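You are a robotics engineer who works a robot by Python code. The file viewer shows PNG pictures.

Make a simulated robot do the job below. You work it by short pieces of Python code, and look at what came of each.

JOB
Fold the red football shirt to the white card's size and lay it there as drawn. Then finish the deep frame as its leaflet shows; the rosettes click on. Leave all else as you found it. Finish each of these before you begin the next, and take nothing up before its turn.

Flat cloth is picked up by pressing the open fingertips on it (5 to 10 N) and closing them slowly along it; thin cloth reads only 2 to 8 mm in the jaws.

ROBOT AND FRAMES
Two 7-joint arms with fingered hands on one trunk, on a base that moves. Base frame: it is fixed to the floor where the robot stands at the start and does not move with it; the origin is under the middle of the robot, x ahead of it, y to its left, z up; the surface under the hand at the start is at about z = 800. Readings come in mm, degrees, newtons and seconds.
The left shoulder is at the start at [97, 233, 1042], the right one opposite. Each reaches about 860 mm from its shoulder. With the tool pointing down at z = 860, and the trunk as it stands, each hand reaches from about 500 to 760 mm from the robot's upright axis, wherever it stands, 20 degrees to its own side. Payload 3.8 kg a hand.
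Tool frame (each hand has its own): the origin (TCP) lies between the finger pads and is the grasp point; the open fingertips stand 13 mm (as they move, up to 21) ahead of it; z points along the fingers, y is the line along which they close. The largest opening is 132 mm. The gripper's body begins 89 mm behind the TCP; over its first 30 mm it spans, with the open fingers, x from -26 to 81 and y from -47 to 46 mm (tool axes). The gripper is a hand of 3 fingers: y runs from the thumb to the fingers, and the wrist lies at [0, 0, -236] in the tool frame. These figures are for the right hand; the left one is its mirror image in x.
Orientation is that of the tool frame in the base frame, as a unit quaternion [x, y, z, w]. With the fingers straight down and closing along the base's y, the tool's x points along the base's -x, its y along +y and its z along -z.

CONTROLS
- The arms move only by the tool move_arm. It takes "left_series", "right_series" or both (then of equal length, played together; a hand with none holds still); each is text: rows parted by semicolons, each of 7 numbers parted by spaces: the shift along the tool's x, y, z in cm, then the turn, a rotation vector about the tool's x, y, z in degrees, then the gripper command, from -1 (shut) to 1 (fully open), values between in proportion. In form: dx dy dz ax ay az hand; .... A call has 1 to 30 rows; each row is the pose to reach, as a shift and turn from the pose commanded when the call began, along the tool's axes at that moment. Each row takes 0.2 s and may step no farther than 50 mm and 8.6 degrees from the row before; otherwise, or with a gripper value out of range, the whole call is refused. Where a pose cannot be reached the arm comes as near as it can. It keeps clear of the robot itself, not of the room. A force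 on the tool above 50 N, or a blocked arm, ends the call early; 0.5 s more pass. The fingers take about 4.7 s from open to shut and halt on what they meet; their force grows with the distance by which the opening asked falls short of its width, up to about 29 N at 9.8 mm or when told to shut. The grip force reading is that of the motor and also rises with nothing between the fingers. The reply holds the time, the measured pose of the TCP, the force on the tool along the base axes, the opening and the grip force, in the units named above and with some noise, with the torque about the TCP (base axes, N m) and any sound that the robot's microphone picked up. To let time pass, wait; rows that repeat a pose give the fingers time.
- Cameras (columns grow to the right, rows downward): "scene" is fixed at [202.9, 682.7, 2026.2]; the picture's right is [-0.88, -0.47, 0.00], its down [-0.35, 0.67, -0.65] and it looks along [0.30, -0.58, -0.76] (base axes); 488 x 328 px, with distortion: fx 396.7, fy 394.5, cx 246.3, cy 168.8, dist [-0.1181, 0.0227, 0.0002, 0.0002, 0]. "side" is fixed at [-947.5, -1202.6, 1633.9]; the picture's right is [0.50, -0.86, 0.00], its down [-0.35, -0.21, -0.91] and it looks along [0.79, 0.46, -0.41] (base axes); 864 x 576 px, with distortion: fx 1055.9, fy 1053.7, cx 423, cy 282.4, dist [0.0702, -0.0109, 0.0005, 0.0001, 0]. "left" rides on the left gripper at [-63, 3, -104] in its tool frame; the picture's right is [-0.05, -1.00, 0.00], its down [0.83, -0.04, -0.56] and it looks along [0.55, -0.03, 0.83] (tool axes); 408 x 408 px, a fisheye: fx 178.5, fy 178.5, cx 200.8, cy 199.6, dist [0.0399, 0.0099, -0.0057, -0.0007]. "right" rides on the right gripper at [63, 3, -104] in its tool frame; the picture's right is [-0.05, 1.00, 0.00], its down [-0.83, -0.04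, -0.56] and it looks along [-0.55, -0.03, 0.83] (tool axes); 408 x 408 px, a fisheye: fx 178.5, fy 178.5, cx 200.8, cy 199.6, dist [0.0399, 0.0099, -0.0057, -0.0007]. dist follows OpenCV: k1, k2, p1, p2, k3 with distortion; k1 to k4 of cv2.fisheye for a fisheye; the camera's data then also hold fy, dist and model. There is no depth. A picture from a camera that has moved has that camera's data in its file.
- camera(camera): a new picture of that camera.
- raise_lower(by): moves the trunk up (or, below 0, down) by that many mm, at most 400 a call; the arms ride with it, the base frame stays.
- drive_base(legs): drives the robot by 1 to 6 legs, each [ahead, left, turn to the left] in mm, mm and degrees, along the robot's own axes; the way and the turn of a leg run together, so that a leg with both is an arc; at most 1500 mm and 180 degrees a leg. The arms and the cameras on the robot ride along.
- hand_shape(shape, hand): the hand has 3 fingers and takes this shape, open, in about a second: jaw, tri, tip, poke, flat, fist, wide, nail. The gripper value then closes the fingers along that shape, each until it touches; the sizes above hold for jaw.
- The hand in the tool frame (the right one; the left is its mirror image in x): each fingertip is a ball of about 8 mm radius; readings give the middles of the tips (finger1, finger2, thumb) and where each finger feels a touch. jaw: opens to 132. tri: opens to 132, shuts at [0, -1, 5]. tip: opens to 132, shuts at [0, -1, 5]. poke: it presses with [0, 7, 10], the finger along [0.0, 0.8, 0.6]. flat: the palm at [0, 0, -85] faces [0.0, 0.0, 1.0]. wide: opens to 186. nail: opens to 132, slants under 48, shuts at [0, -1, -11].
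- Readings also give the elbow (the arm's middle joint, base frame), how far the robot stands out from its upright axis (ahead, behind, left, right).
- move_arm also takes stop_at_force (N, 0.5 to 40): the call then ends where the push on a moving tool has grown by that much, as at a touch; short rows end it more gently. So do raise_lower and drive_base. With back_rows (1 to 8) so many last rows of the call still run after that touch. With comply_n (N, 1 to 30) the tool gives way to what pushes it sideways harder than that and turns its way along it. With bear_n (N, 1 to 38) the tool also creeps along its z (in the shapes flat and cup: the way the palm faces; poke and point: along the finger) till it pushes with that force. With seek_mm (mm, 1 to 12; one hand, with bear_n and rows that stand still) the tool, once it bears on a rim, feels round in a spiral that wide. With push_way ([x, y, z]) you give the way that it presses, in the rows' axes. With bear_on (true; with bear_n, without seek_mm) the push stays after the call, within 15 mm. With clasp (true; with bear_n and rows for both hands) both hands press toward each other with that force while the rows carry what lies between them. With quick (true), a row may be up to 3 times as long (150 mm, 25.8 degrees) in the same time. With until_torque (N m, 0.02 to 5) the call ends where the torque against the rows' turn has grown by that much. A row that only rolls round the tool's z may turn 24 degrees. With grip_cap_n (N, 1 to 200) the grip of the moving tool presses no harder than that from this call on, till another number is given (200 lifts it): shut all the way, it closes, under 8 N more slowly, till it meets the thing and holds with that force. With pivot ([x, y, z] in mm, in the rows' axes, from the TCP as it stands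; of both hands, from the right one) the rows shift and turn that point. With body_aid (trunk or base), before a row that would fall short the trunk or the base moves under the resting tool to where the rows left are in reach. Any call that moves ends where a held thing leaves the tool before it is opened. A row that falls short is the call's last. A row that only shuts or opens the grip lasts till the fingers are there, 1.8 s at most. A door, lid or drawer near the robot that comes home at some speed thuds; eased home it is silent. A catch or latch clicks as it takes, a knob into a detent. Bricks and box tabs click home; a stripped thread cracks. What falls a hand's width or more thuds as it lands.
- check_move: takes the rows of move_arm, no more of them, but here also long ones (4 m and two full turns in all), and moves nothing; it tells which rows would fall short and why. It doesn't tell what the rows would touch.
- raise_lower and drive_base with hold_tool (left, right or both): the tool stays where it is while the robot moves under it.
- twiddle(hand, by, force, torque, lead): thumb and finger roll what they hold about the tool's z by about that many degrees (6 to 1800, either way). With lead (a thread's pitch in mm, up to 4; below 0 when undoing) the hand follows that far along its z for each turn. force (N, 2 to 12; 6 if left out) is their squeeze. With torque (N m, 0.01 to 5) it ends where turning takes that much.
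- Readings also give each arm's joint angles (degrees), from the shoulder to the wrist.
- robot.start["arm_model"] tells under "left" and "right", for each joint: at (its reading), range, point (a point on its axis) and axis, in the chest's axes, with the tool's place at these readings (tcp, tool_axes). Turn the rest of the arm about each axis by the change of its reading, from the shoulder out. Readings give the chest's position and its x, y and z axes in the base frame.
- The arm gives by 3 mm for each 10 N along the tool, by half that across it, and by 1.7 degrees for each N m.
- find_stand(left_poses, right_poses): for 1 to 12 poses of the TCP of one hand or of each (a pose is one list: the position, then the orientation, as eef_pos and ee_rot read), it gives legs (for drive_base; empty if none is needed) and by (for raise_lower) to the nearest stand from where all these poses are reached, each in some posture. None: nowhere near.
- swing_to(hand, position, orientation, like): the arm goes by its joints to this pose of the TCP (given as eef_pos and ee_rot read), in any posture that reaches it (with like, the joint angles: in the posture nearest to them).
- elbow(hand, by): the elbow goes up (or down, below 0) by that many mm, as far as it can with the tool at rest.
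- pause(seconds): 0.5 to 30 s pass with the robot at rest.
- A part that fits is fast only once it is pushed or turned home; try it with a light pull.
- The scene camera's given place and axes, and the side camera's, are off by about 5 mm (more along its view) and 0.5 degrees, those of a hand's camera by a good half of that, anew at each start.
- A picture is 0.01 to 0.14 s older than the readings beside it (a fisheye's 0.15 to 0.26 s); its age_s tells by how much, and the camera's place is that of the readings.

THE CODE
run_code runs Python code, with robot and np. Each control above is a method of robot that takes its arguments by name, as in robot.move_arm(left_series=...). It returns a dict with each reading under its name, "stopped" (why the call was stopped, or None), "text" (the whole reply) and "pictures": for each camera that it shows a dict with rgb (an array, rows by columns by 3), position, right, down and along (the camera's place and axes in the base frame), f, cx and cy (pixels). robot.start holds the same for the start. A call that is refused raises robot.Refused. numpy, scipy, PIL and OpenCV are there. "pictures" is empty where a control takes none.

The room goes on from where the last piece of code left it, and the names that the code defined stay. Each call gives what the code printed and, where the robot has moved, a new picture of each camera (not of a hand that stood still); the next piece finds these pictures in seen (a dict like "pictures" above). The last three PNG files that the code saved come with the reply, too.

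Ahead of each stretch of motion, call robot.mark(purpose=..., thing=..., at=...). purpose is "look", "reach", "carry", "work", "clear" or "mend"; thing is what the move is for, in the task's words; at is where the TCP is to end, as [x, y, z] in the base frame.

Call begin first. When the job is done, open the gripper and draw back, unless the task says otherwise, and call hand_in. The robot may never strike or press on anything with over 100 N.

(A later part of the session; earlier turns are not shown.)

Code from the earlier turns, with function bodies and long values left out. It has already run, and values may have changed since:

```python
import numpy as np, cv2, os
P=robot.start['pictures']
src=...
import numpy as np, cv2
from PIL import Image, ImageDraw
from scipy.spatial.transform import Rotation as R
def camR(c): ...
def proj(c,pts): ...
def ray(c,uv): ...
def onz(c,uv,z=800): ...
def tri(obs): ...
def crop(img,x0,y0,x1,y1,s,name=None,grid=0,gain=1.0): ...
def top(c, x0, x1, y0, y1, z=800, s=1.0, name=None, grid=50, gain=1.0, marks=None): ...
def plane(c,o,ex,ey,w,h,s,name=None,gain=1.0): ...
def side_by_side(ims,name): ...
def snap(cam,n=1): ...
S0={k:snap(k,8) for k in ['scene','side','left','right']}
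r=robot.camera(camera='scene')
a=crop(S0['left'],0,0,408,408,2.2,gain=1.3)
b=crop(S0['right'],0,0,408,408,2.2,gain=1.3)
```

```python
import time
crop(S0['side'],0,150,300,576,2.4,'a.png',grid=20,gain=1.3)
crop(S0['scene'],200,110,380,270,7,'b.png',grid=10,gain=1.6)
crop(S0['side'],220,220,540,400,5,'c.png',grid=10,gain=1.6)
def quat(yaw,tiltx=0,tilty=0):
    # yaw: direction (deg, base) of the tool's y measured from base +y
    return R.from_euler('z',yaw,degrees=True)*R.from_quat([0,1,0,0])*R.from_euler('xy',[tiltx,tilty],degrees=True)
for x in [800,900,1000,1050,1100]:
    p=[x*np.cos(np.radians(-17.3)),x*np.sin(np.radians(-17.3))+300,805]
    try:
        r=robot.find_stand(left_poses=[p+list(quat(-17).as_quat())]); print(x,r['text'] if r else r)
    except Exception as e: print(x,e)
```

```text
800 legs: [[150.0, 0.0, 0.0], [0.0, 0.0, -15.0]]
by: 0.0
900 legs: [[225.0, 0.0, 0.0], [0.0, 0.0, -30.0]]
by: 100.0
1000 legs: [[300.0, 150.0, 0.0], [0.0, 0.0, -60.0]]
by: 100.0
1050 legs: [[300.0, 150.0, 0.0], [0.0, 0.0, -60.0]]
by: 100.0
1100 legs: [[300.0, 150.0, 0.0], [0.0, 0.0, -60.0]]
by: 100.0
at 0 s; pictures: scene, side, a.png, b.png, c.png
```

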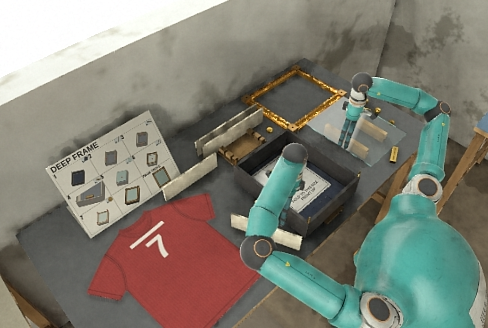

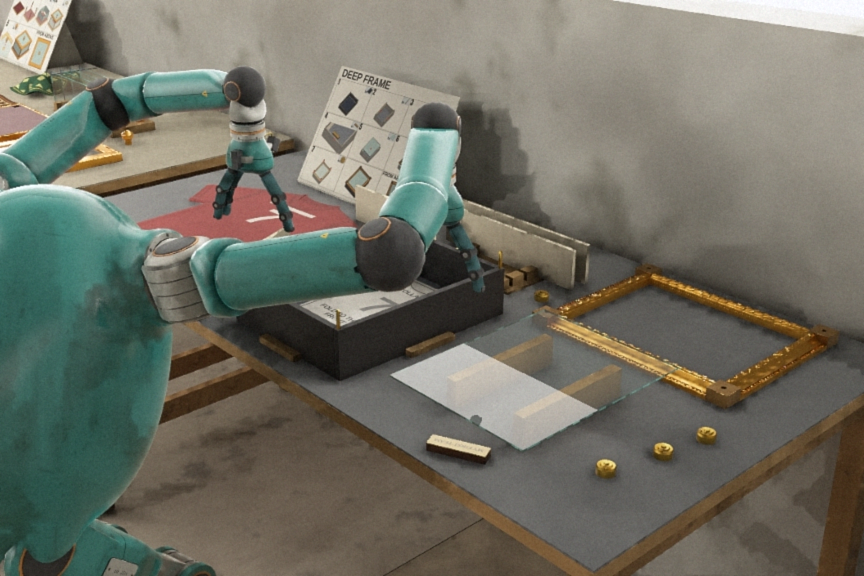

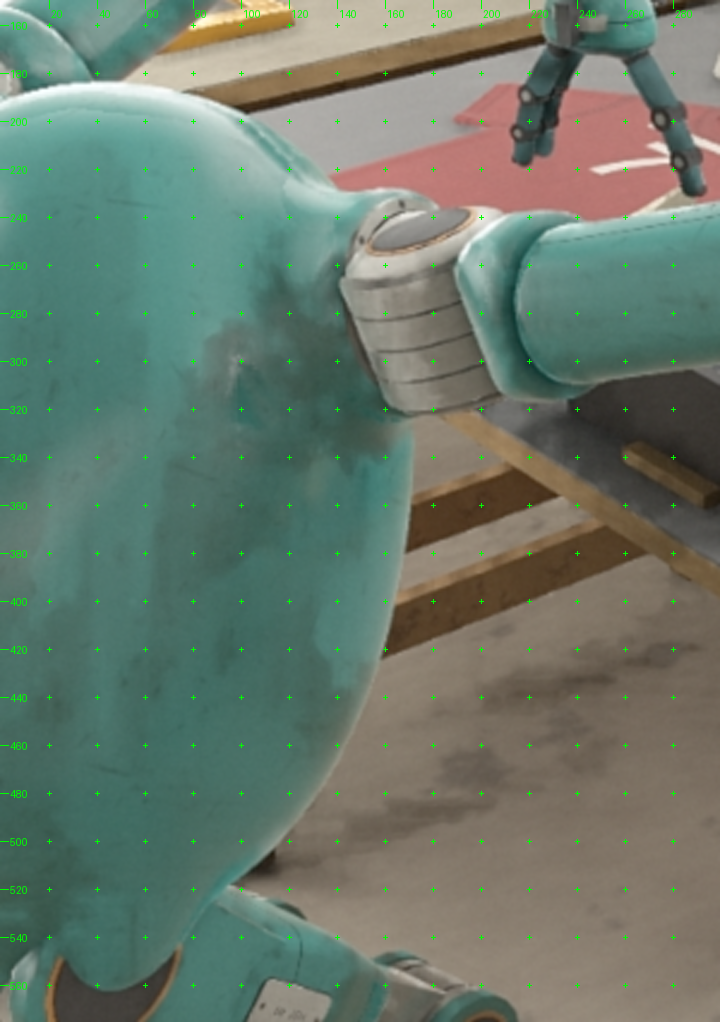

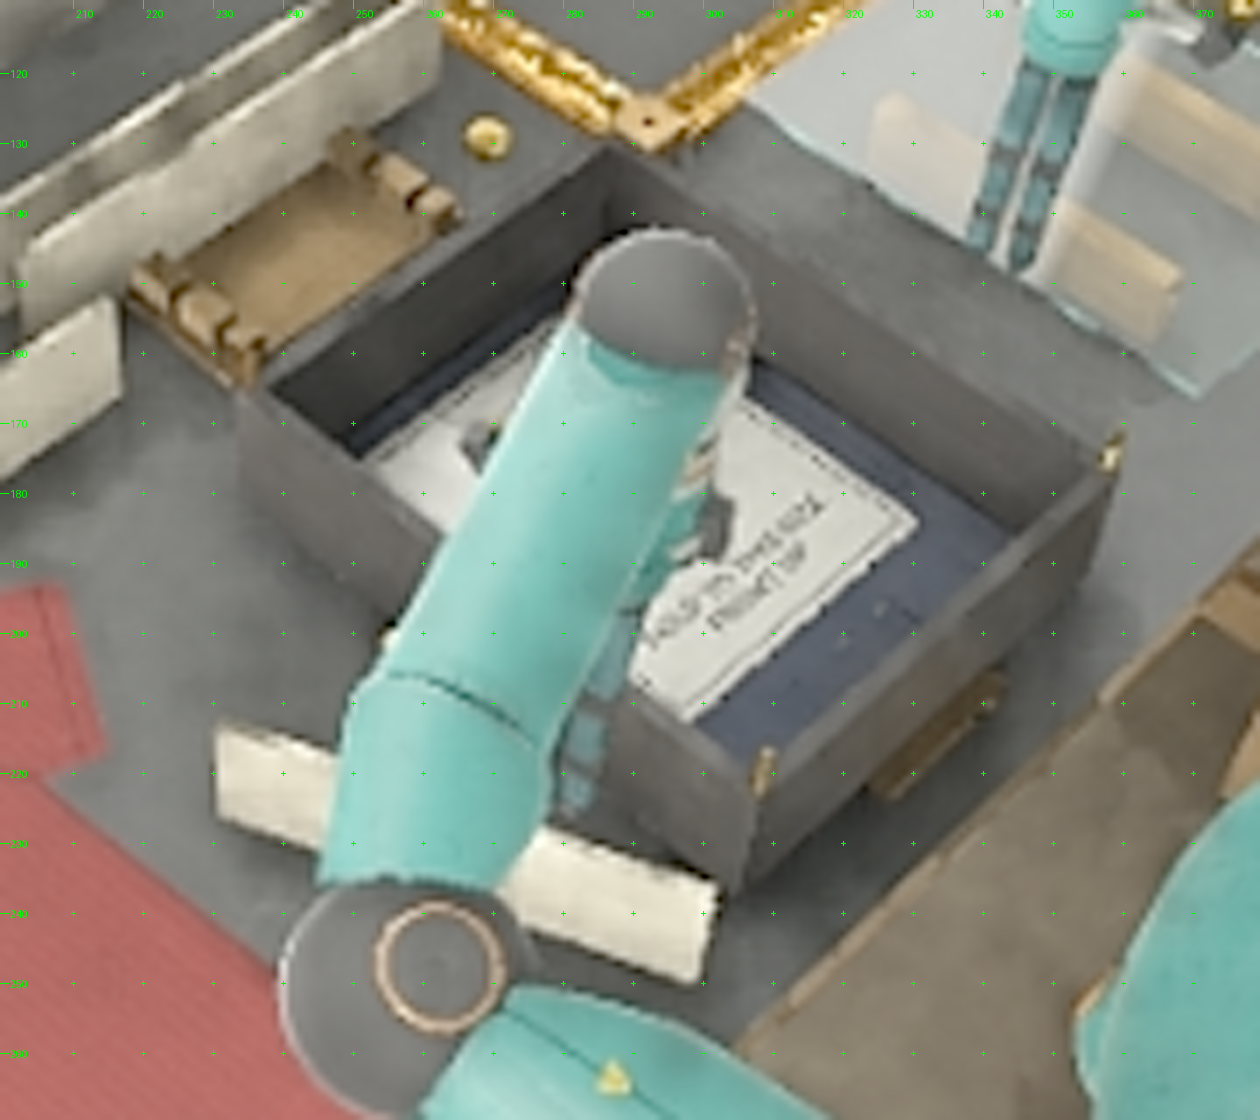

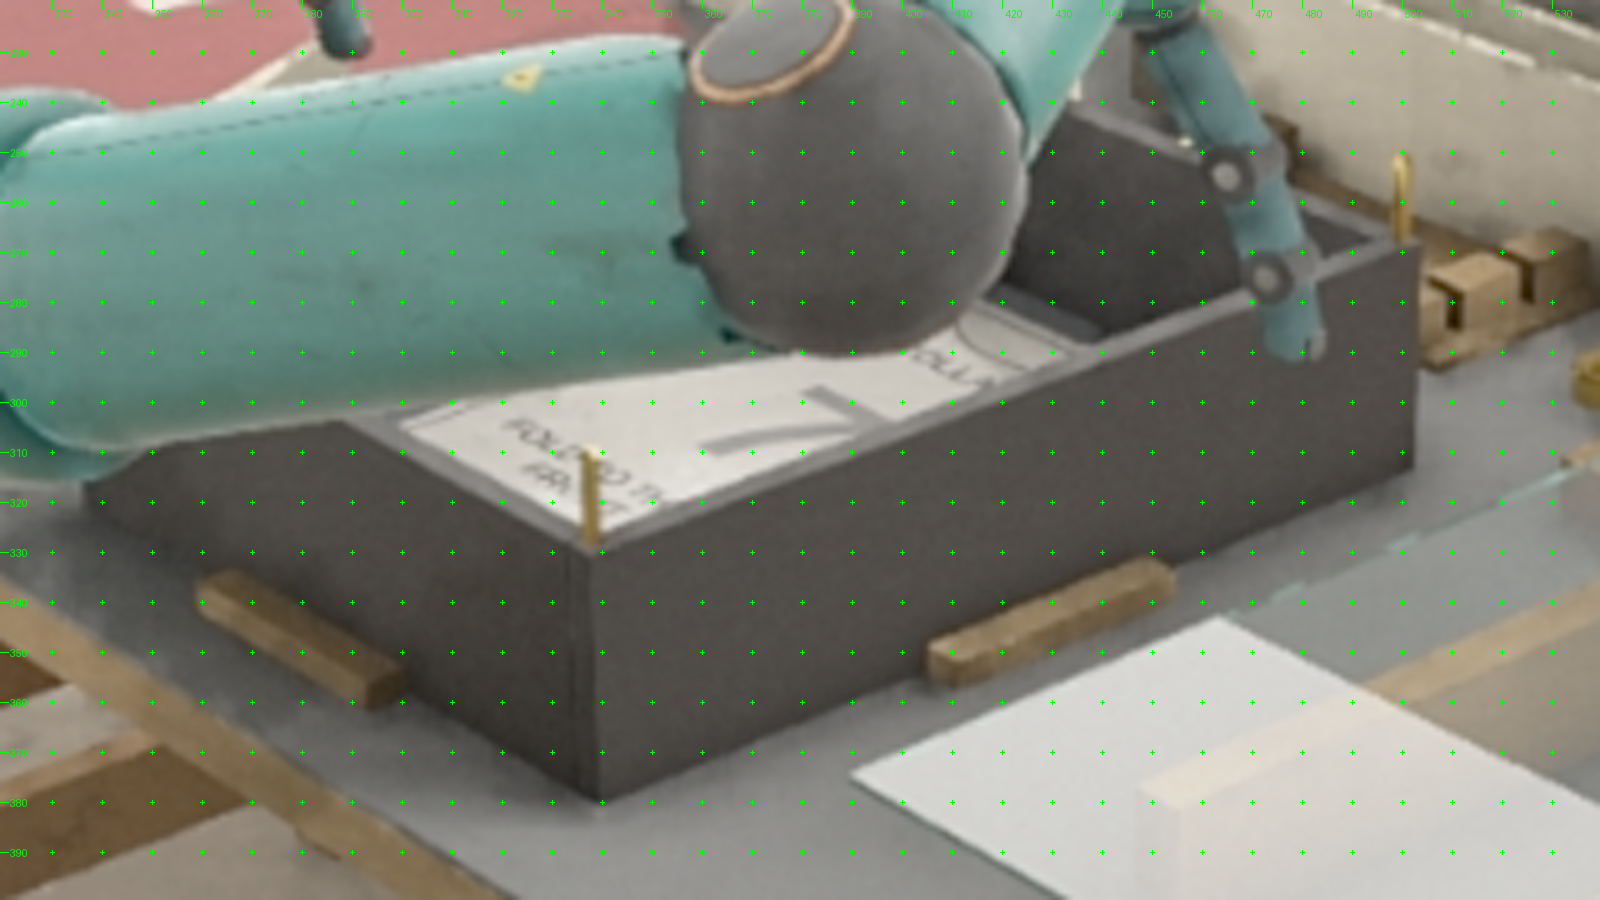

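```python
a=top(S0['left'],-500,700,-600,600,100,0.65,grid=100,gain=1.3)
b=top(S0['right'],-500,700,-600,600,100,0.65,grid=100,gain=1.3)
side_by_side([a,b],'a.png')
a=crop(S0['left'],100,170,290,330,5,grid=20,gain=1.3); b=crop(S0['right'],230,0,380,110,5,grid=20,gain=1.3)
side_by_side([a,b],'b.png')
a=crop(S0['side'],0,300,420,576,2.2,grid=20,gain=1.4); b=crop(S0['scene'],0,200,120,328,5,grid=20,gain=1.3)
side_by_side([a,b],'c.png')
```

```text
at 0 s; pictures: a.png, b.png, c.png
```

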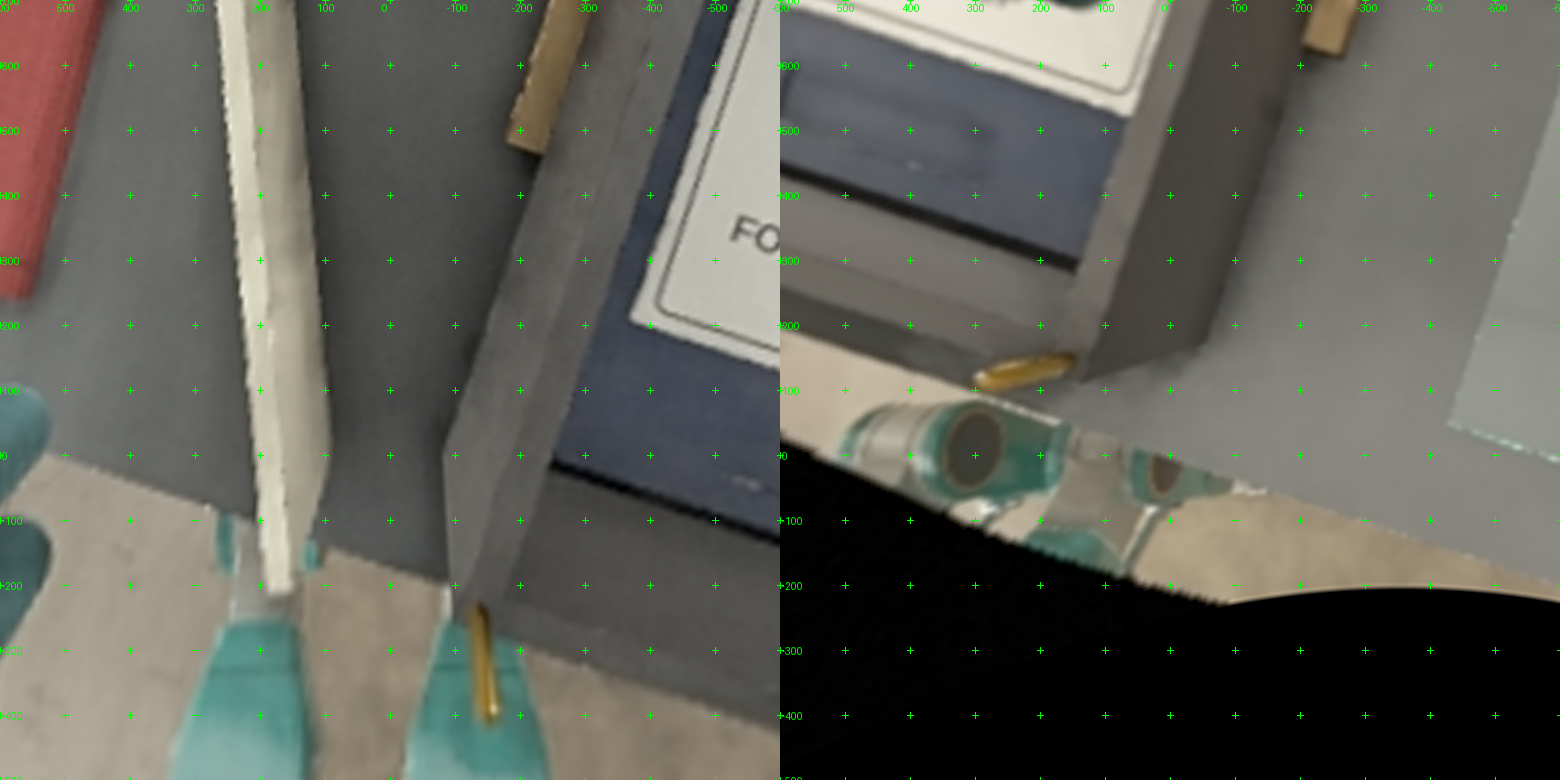

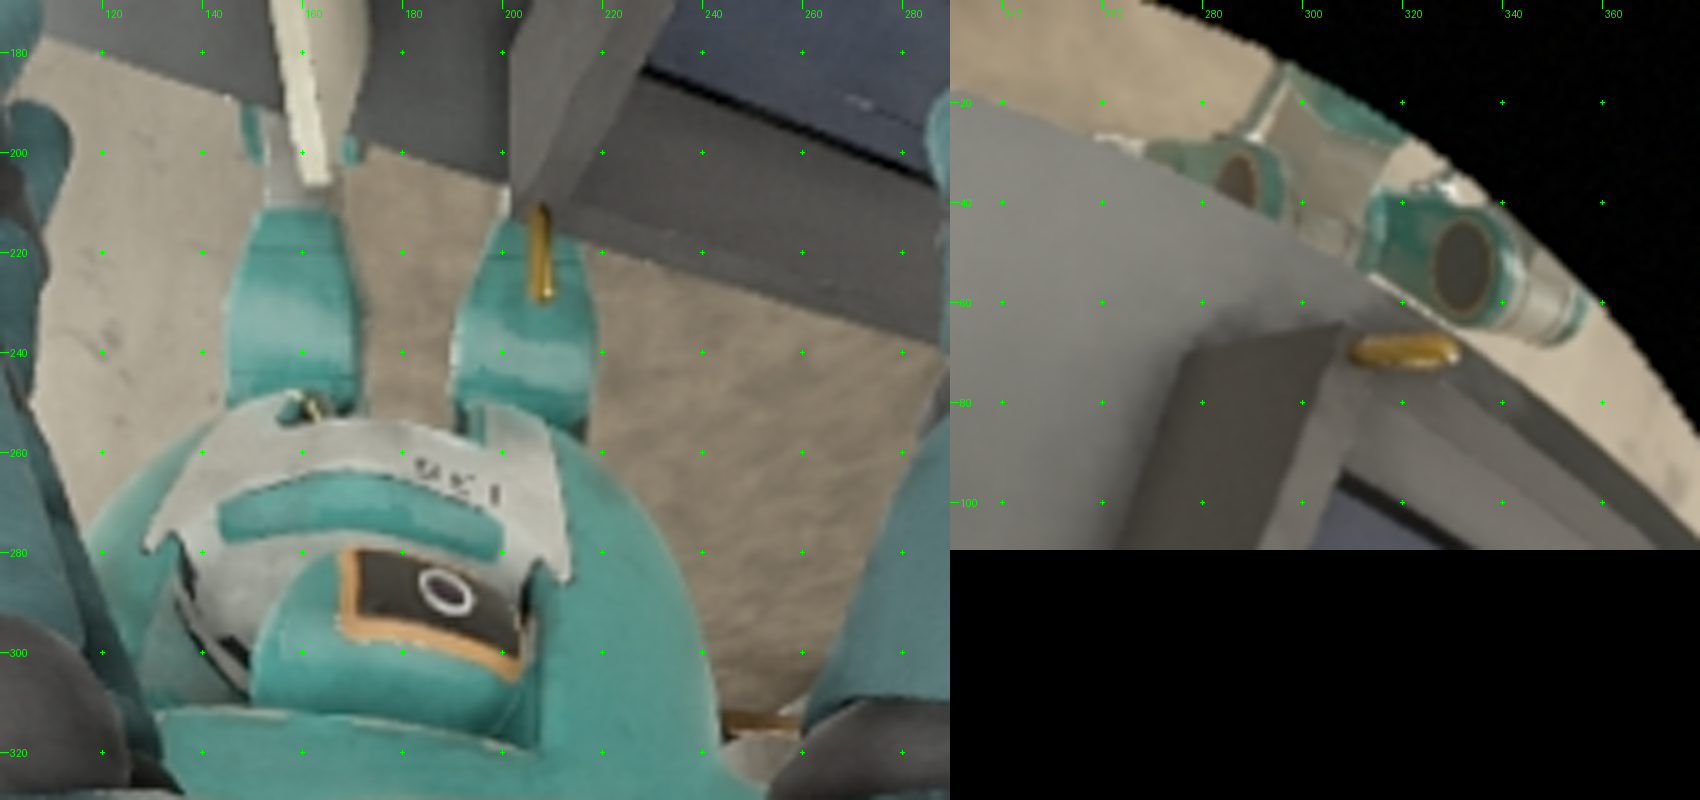

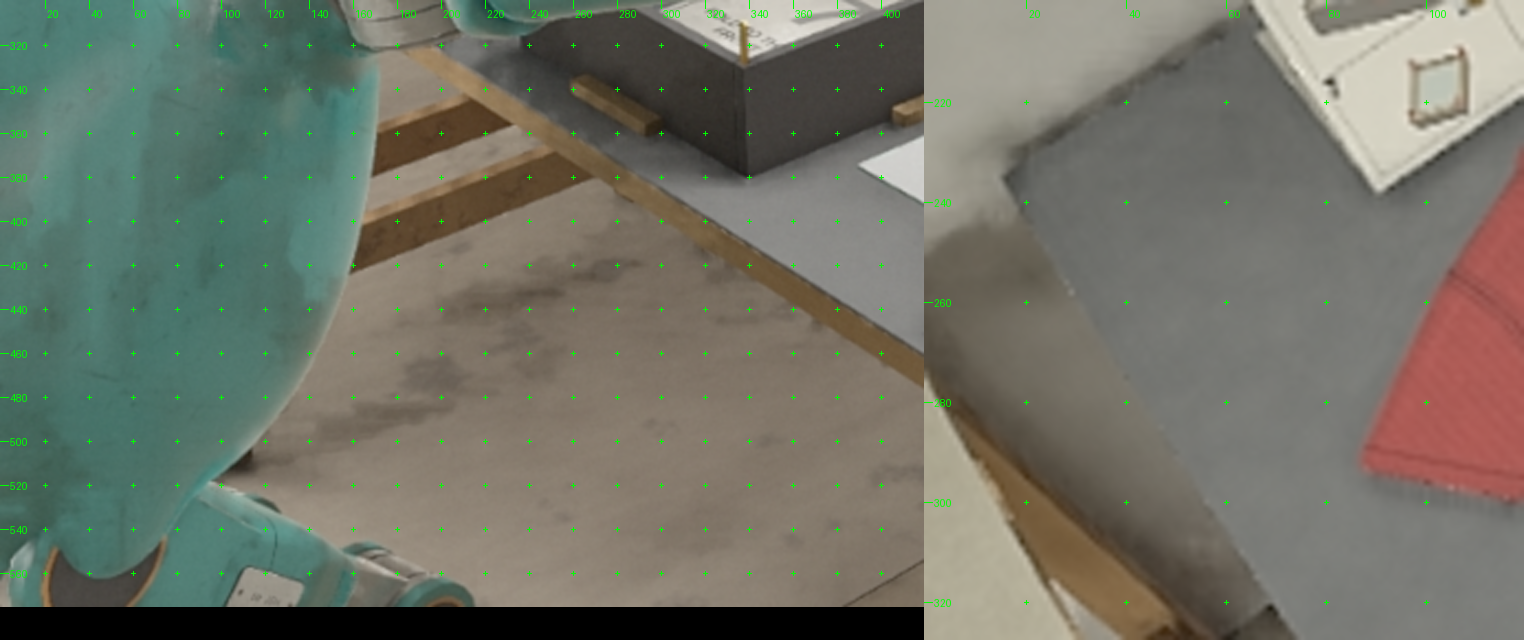

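```python
print('head',tri([(S0['left'],(188,283)),(S0['scene'],(353.5,253))]))
sc,sd,L0,R0=S0['scene'],S0['side'],S0['left'],S0['right']
# trunk silhouette rays -> where they cross y=-100..0
for uv in [(172,340),(168,380),(160,420),(140,462),(120,493)]:
    v=ray(sd,uv);p=sd['position']
    print(uv,[np.round(p+v*(y-p[1])/v[1]) for y in (-160,-100)])
for uv in [(360,240),(356,255),(358,277),(376,222)]:
    print(uv,[np.round(onz(sc,uv,z)) for z in (900,1000,1100)])
print('pin NR top',tri([(sc,(358.8,171.8)),(sd,(337.5,309.5)),(R0,(331,70))]))
print('pin NR base',tri([(sc,(357.5,177)),(sd,(338,328.5)),(R0,(310,70))]))
print('pin NL top',tri([(sc,(309.3,216.5)),(L0,(208.3,229))]))
print('pin NL base',tri([(sc,(307.7,222.8)),(L0,(207.3,211))]))
print('card NL',tri([(sc,(297.7,212.5)),(L0,(253.5,152.5)),(R0,(361,168.5))]))
print('card NR',tri([(sc,(330.5,184)),(L0,(335.5,194.5))]))
src2='''
from scipy.optimize import least_squares
AM=robot.start['arm_model']
def rotm(a,t):
    K=np.array([[0,-a[2],a[1]],[a[2],0,-a[0]],[-a[1],a[0],0]]);return np.eye(3)+np.sin(t)*K+(1-np.cos(t))*K@K
MD={}
for h in ('left','right'):
    m=AM[h];ax=np.array(m['axis']);ax/=np.linalg.norm(ax,axis=1)[:,None]
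    U,_,Vt=np.linalg.svd(np.array(m['tool_axes']).T)
    MD[h]=dict(at=np.array(m['at']),rng=np.array(m['range']),pt=np.array(m['point']),ax=ax,tcp=np.array(m['tcp']),R=U@Vt)
def fk(h,q,full=False):
    m=MD[h];Rm=np.eye(3);t=np.zeros(3);pts=[];axs=[]
    for i in range(7):
        pts.append(Rm@m['pt'][i]+t);axs.append(Rm@m['ax'][i])
        r=rotm(m['ax'][i],np.radians(q[i]-m['at'][i]));t=t+Rm@(m['pt'][i]-r@m['pt'][i]);Rm=Rm@r
    p=Rm@m['tcp']+t;Rt=Rm@m['R']
    return (p,Rt,np.array(pts),np.array(axs)) if full else (p,Rt)
def ik(h,p,Rt,q0,it=60,null=0.15):
    m=MD[h];lo=m['rng'][:,0]+2;hi=m['rng'][:,1]-2;q=np.clip(np.array(q0,float),lo,hi);mid=(lo+hi)/2;half=(hi-lo)/2
    for k in range(it):
        pp,RR,pts,axs=fk(h,q,True)
        e=np.r_[(p-pp)/200,R.from_matrix(Rt@RR.T).as_rotvec()]
        J=np.vstack([np.cross(axs,pp-pts).T/200,axs.T])
        act=np.ones(7)
        for rep in range(3):
            Ja=J*act;Ji=Ja.T@np.linalg.inv(Ja@Ja.T+1e-3*np.eye(6))
            g=-((q-mid)/half)**5*(null if k<it-8 else 0)*act
            dq=Ji@e+(np.eye(7)-Ji@Ja)@g
            n=np.abs(dq).max()
            if n>0.25:dq*=0.25/n
            qn=q+np.degrees(dq);v=((qn<lo)|(qn>hi))&(act>0)
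            if not v.any():break
            act[v]=0;q=np.where(v,np.clip(qn,lo,hi),q)
        q=np.clip(q+np.degrees(dq)*act,lo,hi)
    pp,RR=fk(h,q)
    return q,np.linalg.norm(p-pp),np.degrees(np.linalg.norm(R.from_matrix(Rt@RR.T).as_rotvec()))
def chest_of(bx,by,hd,cx=51,cz=1030.6,tilt=30.5):
    Rz=R.from_euler('z',hd,degrees=True).as_matrix()
    return np.array([bx,by,0])+Rz@np.array([cx,0,cz]),Rz@R.from_euler('y',tilt,degrees=True).as_matrix()
def ikw(h,ch,p,rot,q0,**k):
    return ik(h,ch[1].T@(np.asarray(p,float)-ch[0]),ch[1].T@rot.as_matrix(),q0,**k)
def margin(h,q):
    r=MD[h]['rng'];return np.minimum(q-r[:,0],r[:,1]-q)
def ori(yaw,tx=0,ty=0):
    return R.from_euler('z',yaw,degrees=True)*R.from_quat([0,1,0,0])*R.from_euler('xy',[tx,ty],degrees=True)
'''
open('kin.py','w').write(src2);exec(src2)
ch=chest_of(-1,0,0)
for h in MD:
    p,Rt,pts,_=fk(h,MD[h]['at'],True);print(h,np.round(ch[0]+ch[1]@p),np.round(ch[0]+pts@ch[1].T))
```

```text
head (array([181.02038587, -32.90504546, 888.29859135]), array([7.5, 7.5]))
(172, 340) [array([  93., -160.,  899.]), array([ 153., -100.,  856.])]
(168, 380) [array([  76., -160.,  838.]), array([ 135., -100.,  792.])]
(160, 420) [array([  51., -160.,  781.]), array([ 108., -100.,  731.])]
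(140, 462) [array([   2., -160.,  734.]), array([  56., -100.,  682.])]
(120, 493) [array([ -43., -160.,  706.]), array([   9., -100.,  652.])]
(360, 240) [array([180., -73., 900.]), array([ 182.,   -6., 1000.]), array([ 184.,   61., 1100.])]
(356, 255) [array([174., -14., 900.]), array([ 177.,   48., 1000.]), array([ 179.,  110., 1100.])]
(358, 277) [array([144.,  57., 900.]), array([ 150.,  112., 1000.]), array([ 155.,  168., 1100.])]
(376, 222) [array([ 152., -167.,  900.]), array([ 156.,  -91., 1000.]), array([ 161.,  -16., 1100.])]
pin NR top (array([ 272.0845529 , -339.14502922,  918.98653473]), array([0.4, 0.7, 0.8]))
pin NR base (array([ 270.70570982, -341.3687777 ,  886.39998382]), array([0.7, 1.1, 1.1]))
pin NL top (array([359.8774027 , -63.44289128, 927.2707375 ]), array([0.9, 0.9]))
pin NL base (array([359.64442468, -62.56523867, 891.57435714]), array([0.4, 0.4]))
card NL (array([ 419.93187078, -135.24098874,  816.0971938 ]), array([1.2, 2.3, 1.5]))
card NR (array([ 359.12377871, -318.58243887,  824.80997116]), array([3.8, 3.8]))
left [437. -51. 973.] [[  67.  174. 1020.]
 [  96.  233. 1042.]
 [ 188.  244. 1072.]
 [ 403.  241. 1147.]
 [ 432.  149. 1173.]
 [ 435.  -50. 1209.]
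 [ 435.  -50. 1154.]]
right [ 366. -465.  973.] [[  67. -174. 1020.]
 [  57. -240. 1036.]
 [  59. -334. 1060.]
 [  91. -550. 1125.]
 [ 185. -541. 1159.]
 [ 366. -467. 1210.]
 [ 366. -466. 1155.]]
at 0 s; pictures: none, as the robot has not moved
```

```python
SA=-14.2
C=np.array([752.5,224.5,800]);U=np.array([np.cos(np.radians(SA)),np.sin(np.radians(SA)),0]);V=np.array([-U[1],U[0],0]);Z=np.array([0,0,1.])
def sp(a,b,z=0): return C+a*U+b*V+z*Z
TA=-17.3;TU=np.array([np.cos(np.radians(TA)),np.sin(np.radians(TA)),0]);TV=np.array([-TU[1],TU[0],0])
def stand(d,s,hd): # d from table edge, s along the edge
    p=(307-d)*TU+s*TV;return p[0],p[1],hd
seedsL=[MD['left']['at'],[55,100,-105,106,70,104,-113],[100,40,-60,80,-70,90,0],[90,70,-80,70,0,90,90],[90,70,-80,70,0,90,-90]]
seedsR=[MD['right']['at'],[136,36,69,93,72,100,0],[-55,100,105,80,-70,100,0],[90,70,80,70,0,90,90],[90,70,80,70,0,90,-90]]
print(MD['left']['rng'].tolist())
def best(h,ch,p,rot):
    out=[]
    for s in (seedsL if h=='left' else seedsR):
        q,e,ea=ikw(h,ch,p,rot,s,it=40)
        if e<1 and ea<0.5:
            pts=fk(h,q,True)[2];el=ch[0]+ch[1]@pts[3]
            out.append((np.round(q).astype(int).tolist(),int(margin(h,q).min()),np.round(el).astype(int).tolist()))
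    return out
ch=chest_of(*stand(220,300,10))
print(stand(220,300,10))
for nm,h,p in [('FL','right',sp(155,105,13)),('NL','left',sp(-262,105,13)),('FR','right',sp(155,-55,13)),('NR','left',sp(-262,-55,13))]:
    for yaw in (SA,SA+180):
        print(nm,yaw,np.round(p),best(h,ch,p,ori(yaw)))
```

```text
[[-66.0, 170.0], [-23.0, 147.0], [-147.0, 147.0], [2.0, 144.0], [-164.0, 164.0], [-115.0, 115.0], [-172.0, 172.0]]
(np.float64(172.2766517800792), np.float64(260.55662580607185), 10)
FL -14.2 [929. 288. 813.] []
FL 165.8 [929. 288. 813.] []
NL -14.2 [524. 391. 813.] [([122, 56, -82, 130, -84, 81, -14], 14, [494, 685, 1091]), ([118, 56, -77, 130, -86, 85, -14], 14, [496, 687, 1072]), ([121, 56, -80, 130, -85, 83, -14], 14, [495, 686, 1084]), ([144, 55, -106, 129, 103, -63, 162], 9, [480, 656, 1180]), ([127, 57, -87, 130, -83, 78, -15], 14, [492, 682, 1110])]
NL 165.8 [524. 391. 813.] [([130, 57, -90, 130, -82, 75, 165], 7, [490, 679, 1122]), ([135, 56, -96, 130, 100, -70, -16], 14, [487, 672, 1145]), ([123, 56, -83, 130, -84, 81, 166], 6, [494, 685, 1094]), ([131, 57, -92, 130, -82, 74, 165], 7, [489, 677, 1129]), ([139, 56, -101, 130, 101, -67, -17], 14, [484, 665, 1160])]
FR -14.2 [889. 133. 813.] [([125, 4, 101, 51, 93, 93, 86], 22, [597, 196, 1037]), ([128, 5, 110, 50, 85, 89, 86], 26, [597, 196, 1053])]
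FR 165.8 [889. 133. 813.] [([125, 4, 102, 51, 92, 92, -94], 22, [597, 196, 1040]), ([128, 5, 110, 50, 85, 89, -94], 26, [597, 196, 1053])]
NR -14.2 [485. 235. 813.] [([131, 27, -83, 117, -83, 80, 3], 26, [546, 524, 1099]), ([122, 25, -75, 117, -88, 90, 4], 25, [551, 527, 1050]), ([130, 27, -82, 117, -83, 81, 4], 26, [547, 525, 1094]), ([163, 22, -112, 117, 122, -45, 170], 2, [476, 460, 1247]), ([135, 27, -87, 117, -80, 75, 3], 26, [541, 520, 1122])]
NR 165.8 [485. 235. 813.] [([163, 22, -112, 117, -58, 45, 170], 2, [476, 459, 1247]), ([146, 27, -97, 117, 107, -63, 0], 23, [522, 502, 1179]), ([163, 22, -112, 117, -58, 45, 170], 2, [476, 459, 1247]), ([143, 27, -94, 117, 105, -66, 1], 26, [529, 509, 1162])]
at 0 s; pictures: none, as the robot has not moved
```

```python
def segd(a,b,c,d):
    t=np.linspace(0,1,9)[:,None];A=a+(b-a)*t;B=c+(d-c)*t
    return np.linalg.norm(A[:,None]-B[None],axis=2).min()
def body(h,ch,q):
    p,Rt,pts,_=fk(h,q,True);w=lambda x:ch[0]+ch[1]@x
    return [w(pts[1]),w(pts[3]),w(pts[5]),w(p)]
def armdist(bl,br):
    return min(segd(bl[i],bl[i+1],br[j],br[j+1]) for i in range(3) for j in range(3))
def evalstand(st,keys,ql=[125,40,-80,110,-84,85,0],qr=[100,40,80,60,80,90,80],verbose=False):
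    ch=chest_of(*st);worst=[999,999,999,999]
    for (pl,rl,pr,rr) in keys:
        ql,e1,a1=ikw('left',ch,pl,rl,ql,it=25);qr,e2,a2=ikw('right',ch,pr,rr,qr,it=25)
        if max(e1,e2)>1.5 or max(a1,a2)>1: 
            if verbose: print('fail',e1,e2,a1,a2)
            return None
        bl,br=body('left',ch,ql),body('right',ch,qr)
        hd=ch[0]+ch[1]@np.array([100,0,-30])
        cd=min(segd(b[2],b[3],hd,hd) for b in (bl,br))
        v=[margin('left',ql).min(),margin('right',qr).min(),armdist(bl,br),cd]
        worst=np.minimum(worst,v)
        if verbose: print(np.round(ql),np.round(qr),np.round(v),np.round(bl[1]),np.round(br[1]))
    return np.round(worst)
def foldkeys(b,sg,shift=0,yl=SA,yr=SA):
    k=[]
    for db,z in [(0,13),(-190,205),(50,13)]:
        k.append((sp(-255,b+sg*db,z),ori(yl),sp(148,b+sg*db,z),ori(yr)))
    return k
t0=time.time()
for s in (150,200,250,300,350,400):
    for hd in (0,15,30,45):
        st=stand(215,s,hd)
        print(s,hd,np.round(st),evalstand(st,foldkeys(105,1)),evalstand(st,foldkeys(-55,-1)))
print(time.time()-t0)
```

```text
150 0 [132. 116.   0.] None None
150 15 [132. 116.  15.] None None
150 30 [132. 116.  30.] None None
150 45 [132. 116.  45.] None None
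200 0 [147. 164.   0.] None None
200 15 [147. 164.  15.] None None
200 30 [147. 164.  30.] None None
200 45 [147. 164.  45.] [ 17.  15.  52. 260.] None
250 0 [162. 211.   0.] None None
250 15 [162. 211.  15.] None None
250 30 [162. 211.  30.] None None
250 45 [162. 211.  45.] [ 15.  16.  29. 259.] [ 18.  10.  17. 252.]
300 0 [177. 259.   0.] None None
300 15 [177. 259.  15.] None None
300 30 [177. 259.  30.] [ 17.  14.  31. 238.] [ 19.   7.  13. 226.]
300 45 [177. 259.  45.] [ 11.  17.  19. 267.] [ 11.  12.  18. 254.]
350 0 [192. 307.   0.] None None
350 15 [192. 307.  15.] None None
350 30 [192. 307.  30.] [ 14.  15.   5. 235.] [ 15.  10.  15. 236.]
350 45 [192. 307.  45.] [  7.  18.  35. 253.] [  3.  14.  14. 266.]
400 0 [207. 355.   0.] None None
400 15 [207. 355.  15.] [ 16.  12.  20. 207.] None
400 30 [207. 355.  30.] [ 10.  16.  32. 220.] [  7.  12.  15. 232.]
400 45 [207. 355.  45.] [  2.  18.  40. 244.] None
1.3136966228485107
at 0 s; pictures: none, as the robot has not moved
```

```python
def ik_el(h,ch,p,rot,q0,elb,it=40,w=0.6):
    # IK with the elbow drawn toward the world point elb
    m=MD[h];lo=m['rng'][:,0]+3;hi=m['rng'][:,1]-3;q=np.clip(np.array(q0,float),lo,hi);mid=(lo+hi)/2;half=(hi-lo)/2
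    p=ch[1].T@(np.asarray(p,float)-ch[0]);Rt=ch[1].T@rot.as_matrix();E=ch[1].T@(np.asarray(elb,float)-ch[0])
    for k in range(it):
        pp,RR,pts,axs=fk(h,q,True)
        e=np.r_[(p-pp)/200,R.from_matrix(Rt@RR.T).as_rotvec()]
        J=np.vstack([np.cross(axs,pp-pts).T/200,axs.T]);Ji=J.T@np.linalg.inv(J@J.T+1e-3*np.eye(6))
        Je=np.zeros((3,7));Je[:,:3]=np.cross(axs[:3],pts[3]-pts[:3]).T/300
        d=(E-pts[3]);d/=np.linalg.norm(d)
        g=(w*Je.T@d-1.0*((q-mid)/half)**15)*(1 if k<it-8 else 0)*0.4
        dq=Ji@e+(np.eye(7)-Ji@J)@g;n=np.abs(dq).max()
        if n>0.25:dq*=0.25/n
        q=np.clip(q+np.degrees(dq),lo,hi)
    pp,RR=fk(h,q)
    return q,np.linalg.norm(p-pp),np.degrees(np.linalg.norm(R.from_matrix(Rt@RR.T).as_rotvec()))
def evalstand(st,keys,ql=[100,60,-80,90,-70,90,0],qr=[100,60,80,90,70,90,0],verbose=False,dz=0):
    ch=chest_of(*st,cz=1030.6+dz);worst=[999,999,999,999,999]
    for (pl,rl,pr,rr) in keys:
        ql,e1,a1=ik_el('left',ch,pl,rl,ql,ch[0]+ch[1]@[-200,2000,0]+[0,0,600]);qr,e2,a2=ik_el('right',ch,pr,rr,qr,ch[0]+ch[1]@[-200,-2000,0]+[0,0,600])
        if max(e1,e2)>1.5 or max(a1,a2)>1: 
            if verbose: print('fail',e1,e2,a1,a2,np.round(ql),np.round(qr))
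            return None
        bl,br=body('left',ch,ql),body('right',ch,qr)
        hd=ch[0]+ch[1]@np.array([100,0,-30])
        cd=min(segd(b[2],b[3],hd,hd) for b in (bl,br))
        v=[margin('left',ql).min(),margin('right',qr).min(),armdist(bl,br),cd,min(ql[3],qr[3])]
        worst=np.minimum(worst,v)
        if verbose: print(np.round(ql),np.round(qr),np.round(v),np.round(bl[1]),np.round(br[1]))
    return np.round(worst).astype(int).tolist()
def foldkeys(b,sg,far='right',yl=SA,yr=SA):
    k=[]
    for db,z in [(0,13),(-185,200),(40,13)]:
        n,f=sp(-255,b+sg*db,z),sp(145,b+sg*db,z)
        k.append((n,ori(yl),f,ori(yr)) if far=='right' else (f,ori(yl),n,ori(yr)))
    return k
for s in (-100,-50,0,50,100,150,200,250):
    for hd in (30,45,60,75):
        st=stand(205,s,hd)
        a,b=evalstand(st,foldkeys(105,1)),evalstand(st,foldkeys(-65,-1))
        if a or b: print(s,hd,np.round(st),a,b)
print()
for s in (450,500,550,600,650,700,750,800):
    for hd in (-50,-65,-80,-95):
        st=stand(205,s,hd)
        a,b=evalstand(st,foldkeys(105,1,'left')),evalstand(st,foldkeys(-65,-1,'left'))
        if a or b: print(s,hd,np.round(st),a,b)
```

```text
100 60 [127.  65.  60.] [12, 9, 79, 304, 11] None
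150 60 [142. 113.  60.] [11, 13, 50, 287, 48] [15, 10, 97, 279, 36]
200 45 [157. 161.  45.] [11, 10, 61, 250, 43] [16, 9, 100, 244, 28]
200 60 [157. 161.  60.] [10, 13, 27, 278, 63] [13, 11, 58, 274, 54]
200 75 [157. 161.  75.] [6, 13, 23, 309, 46] None
250 30 [172. 208.  30.] [12, 11, 68, 222, 23] None
250 45 [172. 208.  45.] [11, 11, 34, 247, 60] [15, 11, 72, 242, 51]
250 60 [172. 208.  60.] [9, 11, 9, 278, 71] [8, 11, 34, 272, 66]
250 75 [172. 208.  75.] [3, 13, 55, 309, 57] None
at 0 s; pictures: none, as the robot has not moved
```

```python
def lean(rot,axis,deg): return R.from_rotvec(np.asarray(axis)*np.radians(deg))*rot
# lean(rot,U,-a): the wrist goes toward +V (left)
def foldkeys2(b,sg,far='right',inw=150,out=60,ln=(0,30,25),lf=(0,0,0),an=-255,af=140):
    k=[]
    for (db,z),n_,f_ in zip([(0,13),(-inw,200),(out,18)],ln,lf):
        n,f=sp(an,b+sg*db,z),sp(af,b+sg*db,z)
        y=SA if far=='right' else SA+180
        rn,rf=lean(ori(y),U,-n_),lean(ori(y),U,-f_)
        k.append((n,rn,f,rf) if far=='right' else (f,rf,n,rn))
    return k
print('left fold, robot on the right')
for s in (50,100,150,200,250):
    for hd in (30,45,60):
        st=stand(205,s,hd)
        a=evalstand(st,foldkeys2(105,1,ln=(0,35,25),lf=(0,-15,0)))
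        if a: print(s,hd,np.round(st),a)
print('right fold, robot on the right')
for s in (-50,0,50,100,150,200,250):
    for hd in (30,45,60):
        st=stand(205,s,hd)
        a=evalstand(st,foldkeys2(-30,-1,ln=(0,0,0),lf=(0,-25,-15)))
        if a: print(s,hd,np.round(st),a)
print('right fold, robot on the left')
for s in (450,500,550,600,650,700):
    for hd in (-60,-75,-90):
        st=stand(205,s,hd)
        a=evalstand(st,foldkeys2(-30,-1,'left',ln=(0,-35,-25),lf=(0,15,0)))
        if a: print(s,hd,np.round(st),a)
evalstand(stand(205,150,45),foldkeys2(105,1,ln=(0,35,25),lf=(0,-15,-15)),verbose=True)
```

```text
left fold, robot on the right
150 60 [142. 113.  60.] [11, 13, 147, 296, 13]
200 45 [157. 161.  45.] [18, 10, 139, 255, 35]
200 60 [157. 161.  60.] [16, 14, 118, 281, 45]
250 45 [172. 208.  45.] [16, 11, 126, 246, 56]
250 60 [172. 208.  60.] [15, 11, 83, 275, 60]
right fold, robot on the right
100 45 [127.  65.  45.] [19, 10, 127, 274, 35]
100 60 [127.  65.  60.] [16, 10, 137, 297, 36]
150 45 [142. 113.  45.] [17, 9, 120, 255, 54]
150 60 [142. 113.  60.] [15, 11, 106, 281, 51]
200 30 [157. 161.  30.] [17, 11, 101, 222, 43]
200 45 [157. 161.  45.] [16, 11, 113, 245, 66]
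200 60 [157. 161.  60.] [14, 11, 66, 274, 61]
250 30 [172. 208.  30.] [16, 10, 91, 218, 58]
250 45 [172. 208.  45.] [15, 9, 87, 243, 75]
250 60 [172. 208.  60.] [10, 12, 36, 271, 67]
right fold, robot on the left
[136.  29. -95.  88. -72.  74. -66.] [124.  26. 113.  39.  81.  88. 111.] [ 34.  27. 185. 357.  39.] [ 288.  546. 1124.] [ 622.  228. 1057.]
[150.  32. -92.  83. -24.  74. -77.] [160.  35. 119.  75.  59.  84.  83.] [ 20.  10. 207. 274.  75.] [ 266.  520. 1206.] [ 575.  168. 1250.]
[ 130.   32. -100.   63.  -44.   79. -100.] [127.  28. 125.  40.  82.  77. 109.] [ 36.  22. 315. 425.  40.] [ 278.  567. 1093.] [ 624.  223. 1074.]
at 0 s; pictures: none, as the robot has not moved
```

```python
def P7(p,r): return [float(x) for x in p]+[float(x) for x in r.as_quat()]
k=foldkeys2(105,1,ln=(0,35,25),lf=(0,-15,-15))
r=robot.find_stand(left_poses=[P7(a[0],a[1]) for a in k],right_poses=[P7(a[2],a[3]) for a in k]);print(r['text'] if r else r)
# does it test the room? ask for poses far inside the wall
for x in (1200,1400):
    r=robot.find_stand(left_poses=[P7(x*TU+[0,0,900],ori(-17))]);print(x,r['text'] if r else r)
for dz in (0,70):
  for d in (200,220):
    for s,hd in ((150,45),(175,45),(200,45),(175,52)):
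        st=stand(d,s,hd);print(dz,d,s,hd,evalstand(st,k,dz=dz),evalstand(st,foldkeys2(-30,-1,ln=(0,10,10),lf=(0,-25,-25)),dz=dz))
```

```text
legs: [[300.0, 375.0, 0.0], [0.0, 0.0, 30.0]]
by: 100.0
1200 legs: None
by: None
1400 legs: None
by: None
0 200 150 45 [20, 10, 181, 269, 42] [19, 9, 122, 257, 56]
0 200 175 45 [19, 10, 153, 259, 52] [18, 10, 119, 249, 62]
0 200 200 45 [18, 10, 138, 251, 60] [18, 10, 115, 243, 68]
0 200 175 52 [18, 11, 143, 269, 58] [17, 10, 125, 260, 65]
0 220 150 45 [20, 10, 205, 287, 30] [19, 8, 115, 276, 48]
0 220 175 45 [19, 10, 163, 277, 44] [18, 9, 113, 268, 55]
0 220 200 45 [18, 10, 141, 270, 53] [18, 11, 107, 262, 61]
0 220 175 52 [18, 11, 141, 288, 50] [17, 10, 116, 279, 58]
70 200 150 45 [26, 10, 186, 266, 40] [24, 6, 135, 262, 63]
70 200 175 45 [25, 10, 158, 256, 51] [23, 5, 135, 252, 69]
70 200 200 45 [24, 9, 143, 248, 59] [22, 4, 135, 244, 74]
70 200 175 52 [24, 10, 149, 266, 56] [22, 7, 144, 263, 73]
70 220 150 45 [26, 12, 213, 284, 27] [24, 7, 128, 280, 57]
70 220 175 45 [25, 10, 169, 274, 42] [23, 6, 128, 271, 63]
70 220 200 45 [24, 10, 146, 267, 52] [22, 5, 126, 264, 68]
70 220 175 52 [24, 10, 147, 285, 47] [22, 5, 135, 282, 66]
at 0 s; pictures: scene, side
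```

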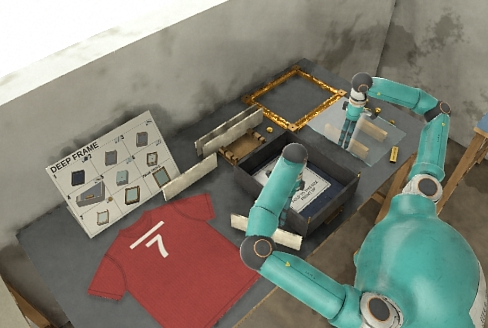

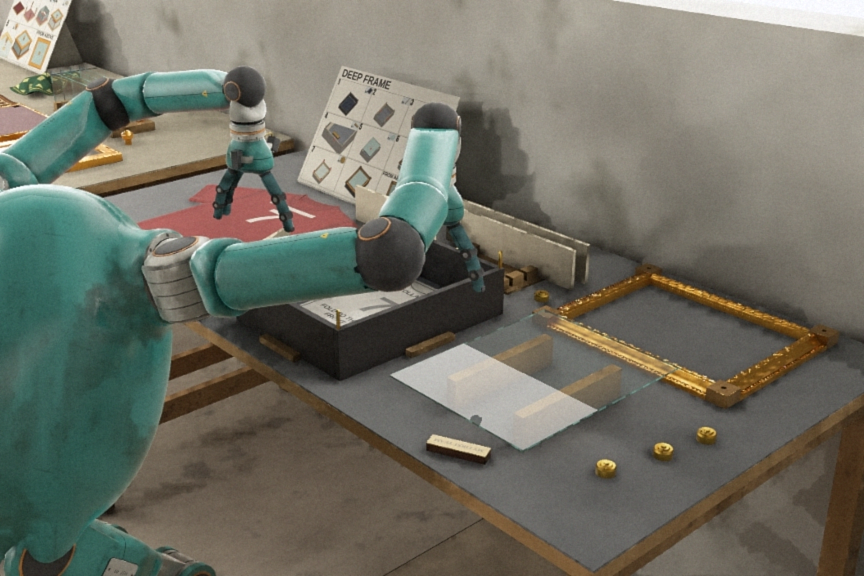

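```python
Q0=[120,45,-70,80,-75,90,0];Q1=[120,45,-70,80,-75,90,90]
for dz in (0,):
  for s in (150,200,250,300,350):
    for hd in (10,20,30,45):
        st=stand(220,s,hd);a=evalstand(st,foldkeys2(105,1,ln=(0,20,20),lf=(0,0,0)),ql=Q0,qr=Q1,dz=dz);b=evalstand(st,foldkeys2(-30,-1,ln=(0,-10,-15),lf=(0,-15,-20)),ql=Q0,qr=Q1,dz=dz)
        if a or b: print(dz,s,hd,np.round(st),a,b)
evalstand(stand(220,200,45),foldkeys2(105,1,ln=(0,20,20),lf=(0,0,0)),ql=Q0,qr=Q1,verbose=True)
evalstand(stand(220,200,45),foldkeys2(-30,-1,ln=(0,-10,-15),lf=(0,-15,-20)),ql=Q0,qr=Q1,verbose=True)
```

```text
0 150 45 [128. 117.  45.] None [16, 17, 159, 263, 29]
0 200 45 [143. 165.  45.] [15, 11, 215, 270, 24] [15, 17, 116, 261, 50]
0 250 30 [157. 213.  30.] None [15, 20, 131, 236, 38]
0 250 45 [157. 213.  45.] [14, 7, 171, 261, 51] [11, 19, 73, 258, 63]
0 300 20 [172. 261.  20.] None [14, 24, 129, 216, 30]
0 300 30 [172. 261.  30.] [14, 15, 187, 235, 38] [13, 21, 91, 229, 54]
0 300 45 [172. 261.  45.] [13, 5, 123, 261, 65] [4, 17, 39, 255, 72]
0 350 20 [187. 308.  20.] [14, 17, 182, 225, 31] [13, 25, 91, 217, 49]
0 350 30 [187. 308.  30.] [13, 12, 147, 239, 57] [8, 23, 57, 234, 65]
0 350 45 [187. 308.  45.] [12, 13, 85, 258, 76] None
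[138.  24. -96.  89. -71.  72. -60.] [118.  73. -97.  53. -71.  82. 153.] [ 32.  19. 310. 332.  53.] [ 307.  569. 1131.] [ 697.   88. 1082.]
[155.  23. -85.  83. -38.  77. -61.] [ 150.   97. -108.   69.  -74.  104.  150.] [ 15.  11. 215. 270.  69.] [ 289.  519. 1222.] [ 658.  -41. 1157.]
[133.  30. -98.  73. -49.  73. -88.] [ 119.   55. -105.   24.  -62.   86.  142.] [ 37.  22. 339. 395.  24.] [ 286.  607. 1107.] [ 678.  188. 1062.]
[146.  10. -94.  92. -68.  68. -43.] [110.  98. -90.  80. -75.  79. 155.] [ 24.  17. 221. 269.  80.] [ 338.  489. 1152.] [ 673.  -48. 1097.]
[155.  26. -88.  80. -63.  92. -65.] [ 139.   79. -101.   50.  -64.   89.  150.] [ 15.  22. 316. 345.  50.] [ 278.  532. 1228.] [ 678.   63. 1159.]
[152.  -5. -90.  86. -73.  80. -31.] [ 117.  118. -104.   93.  -61.   58.  140.] [ 18.  29. 116. 261.  86.] [ 353.  395. 1151.] [ 610. -143. 1113.]
at 0 s; pictures: none, as the robot has not moved
```

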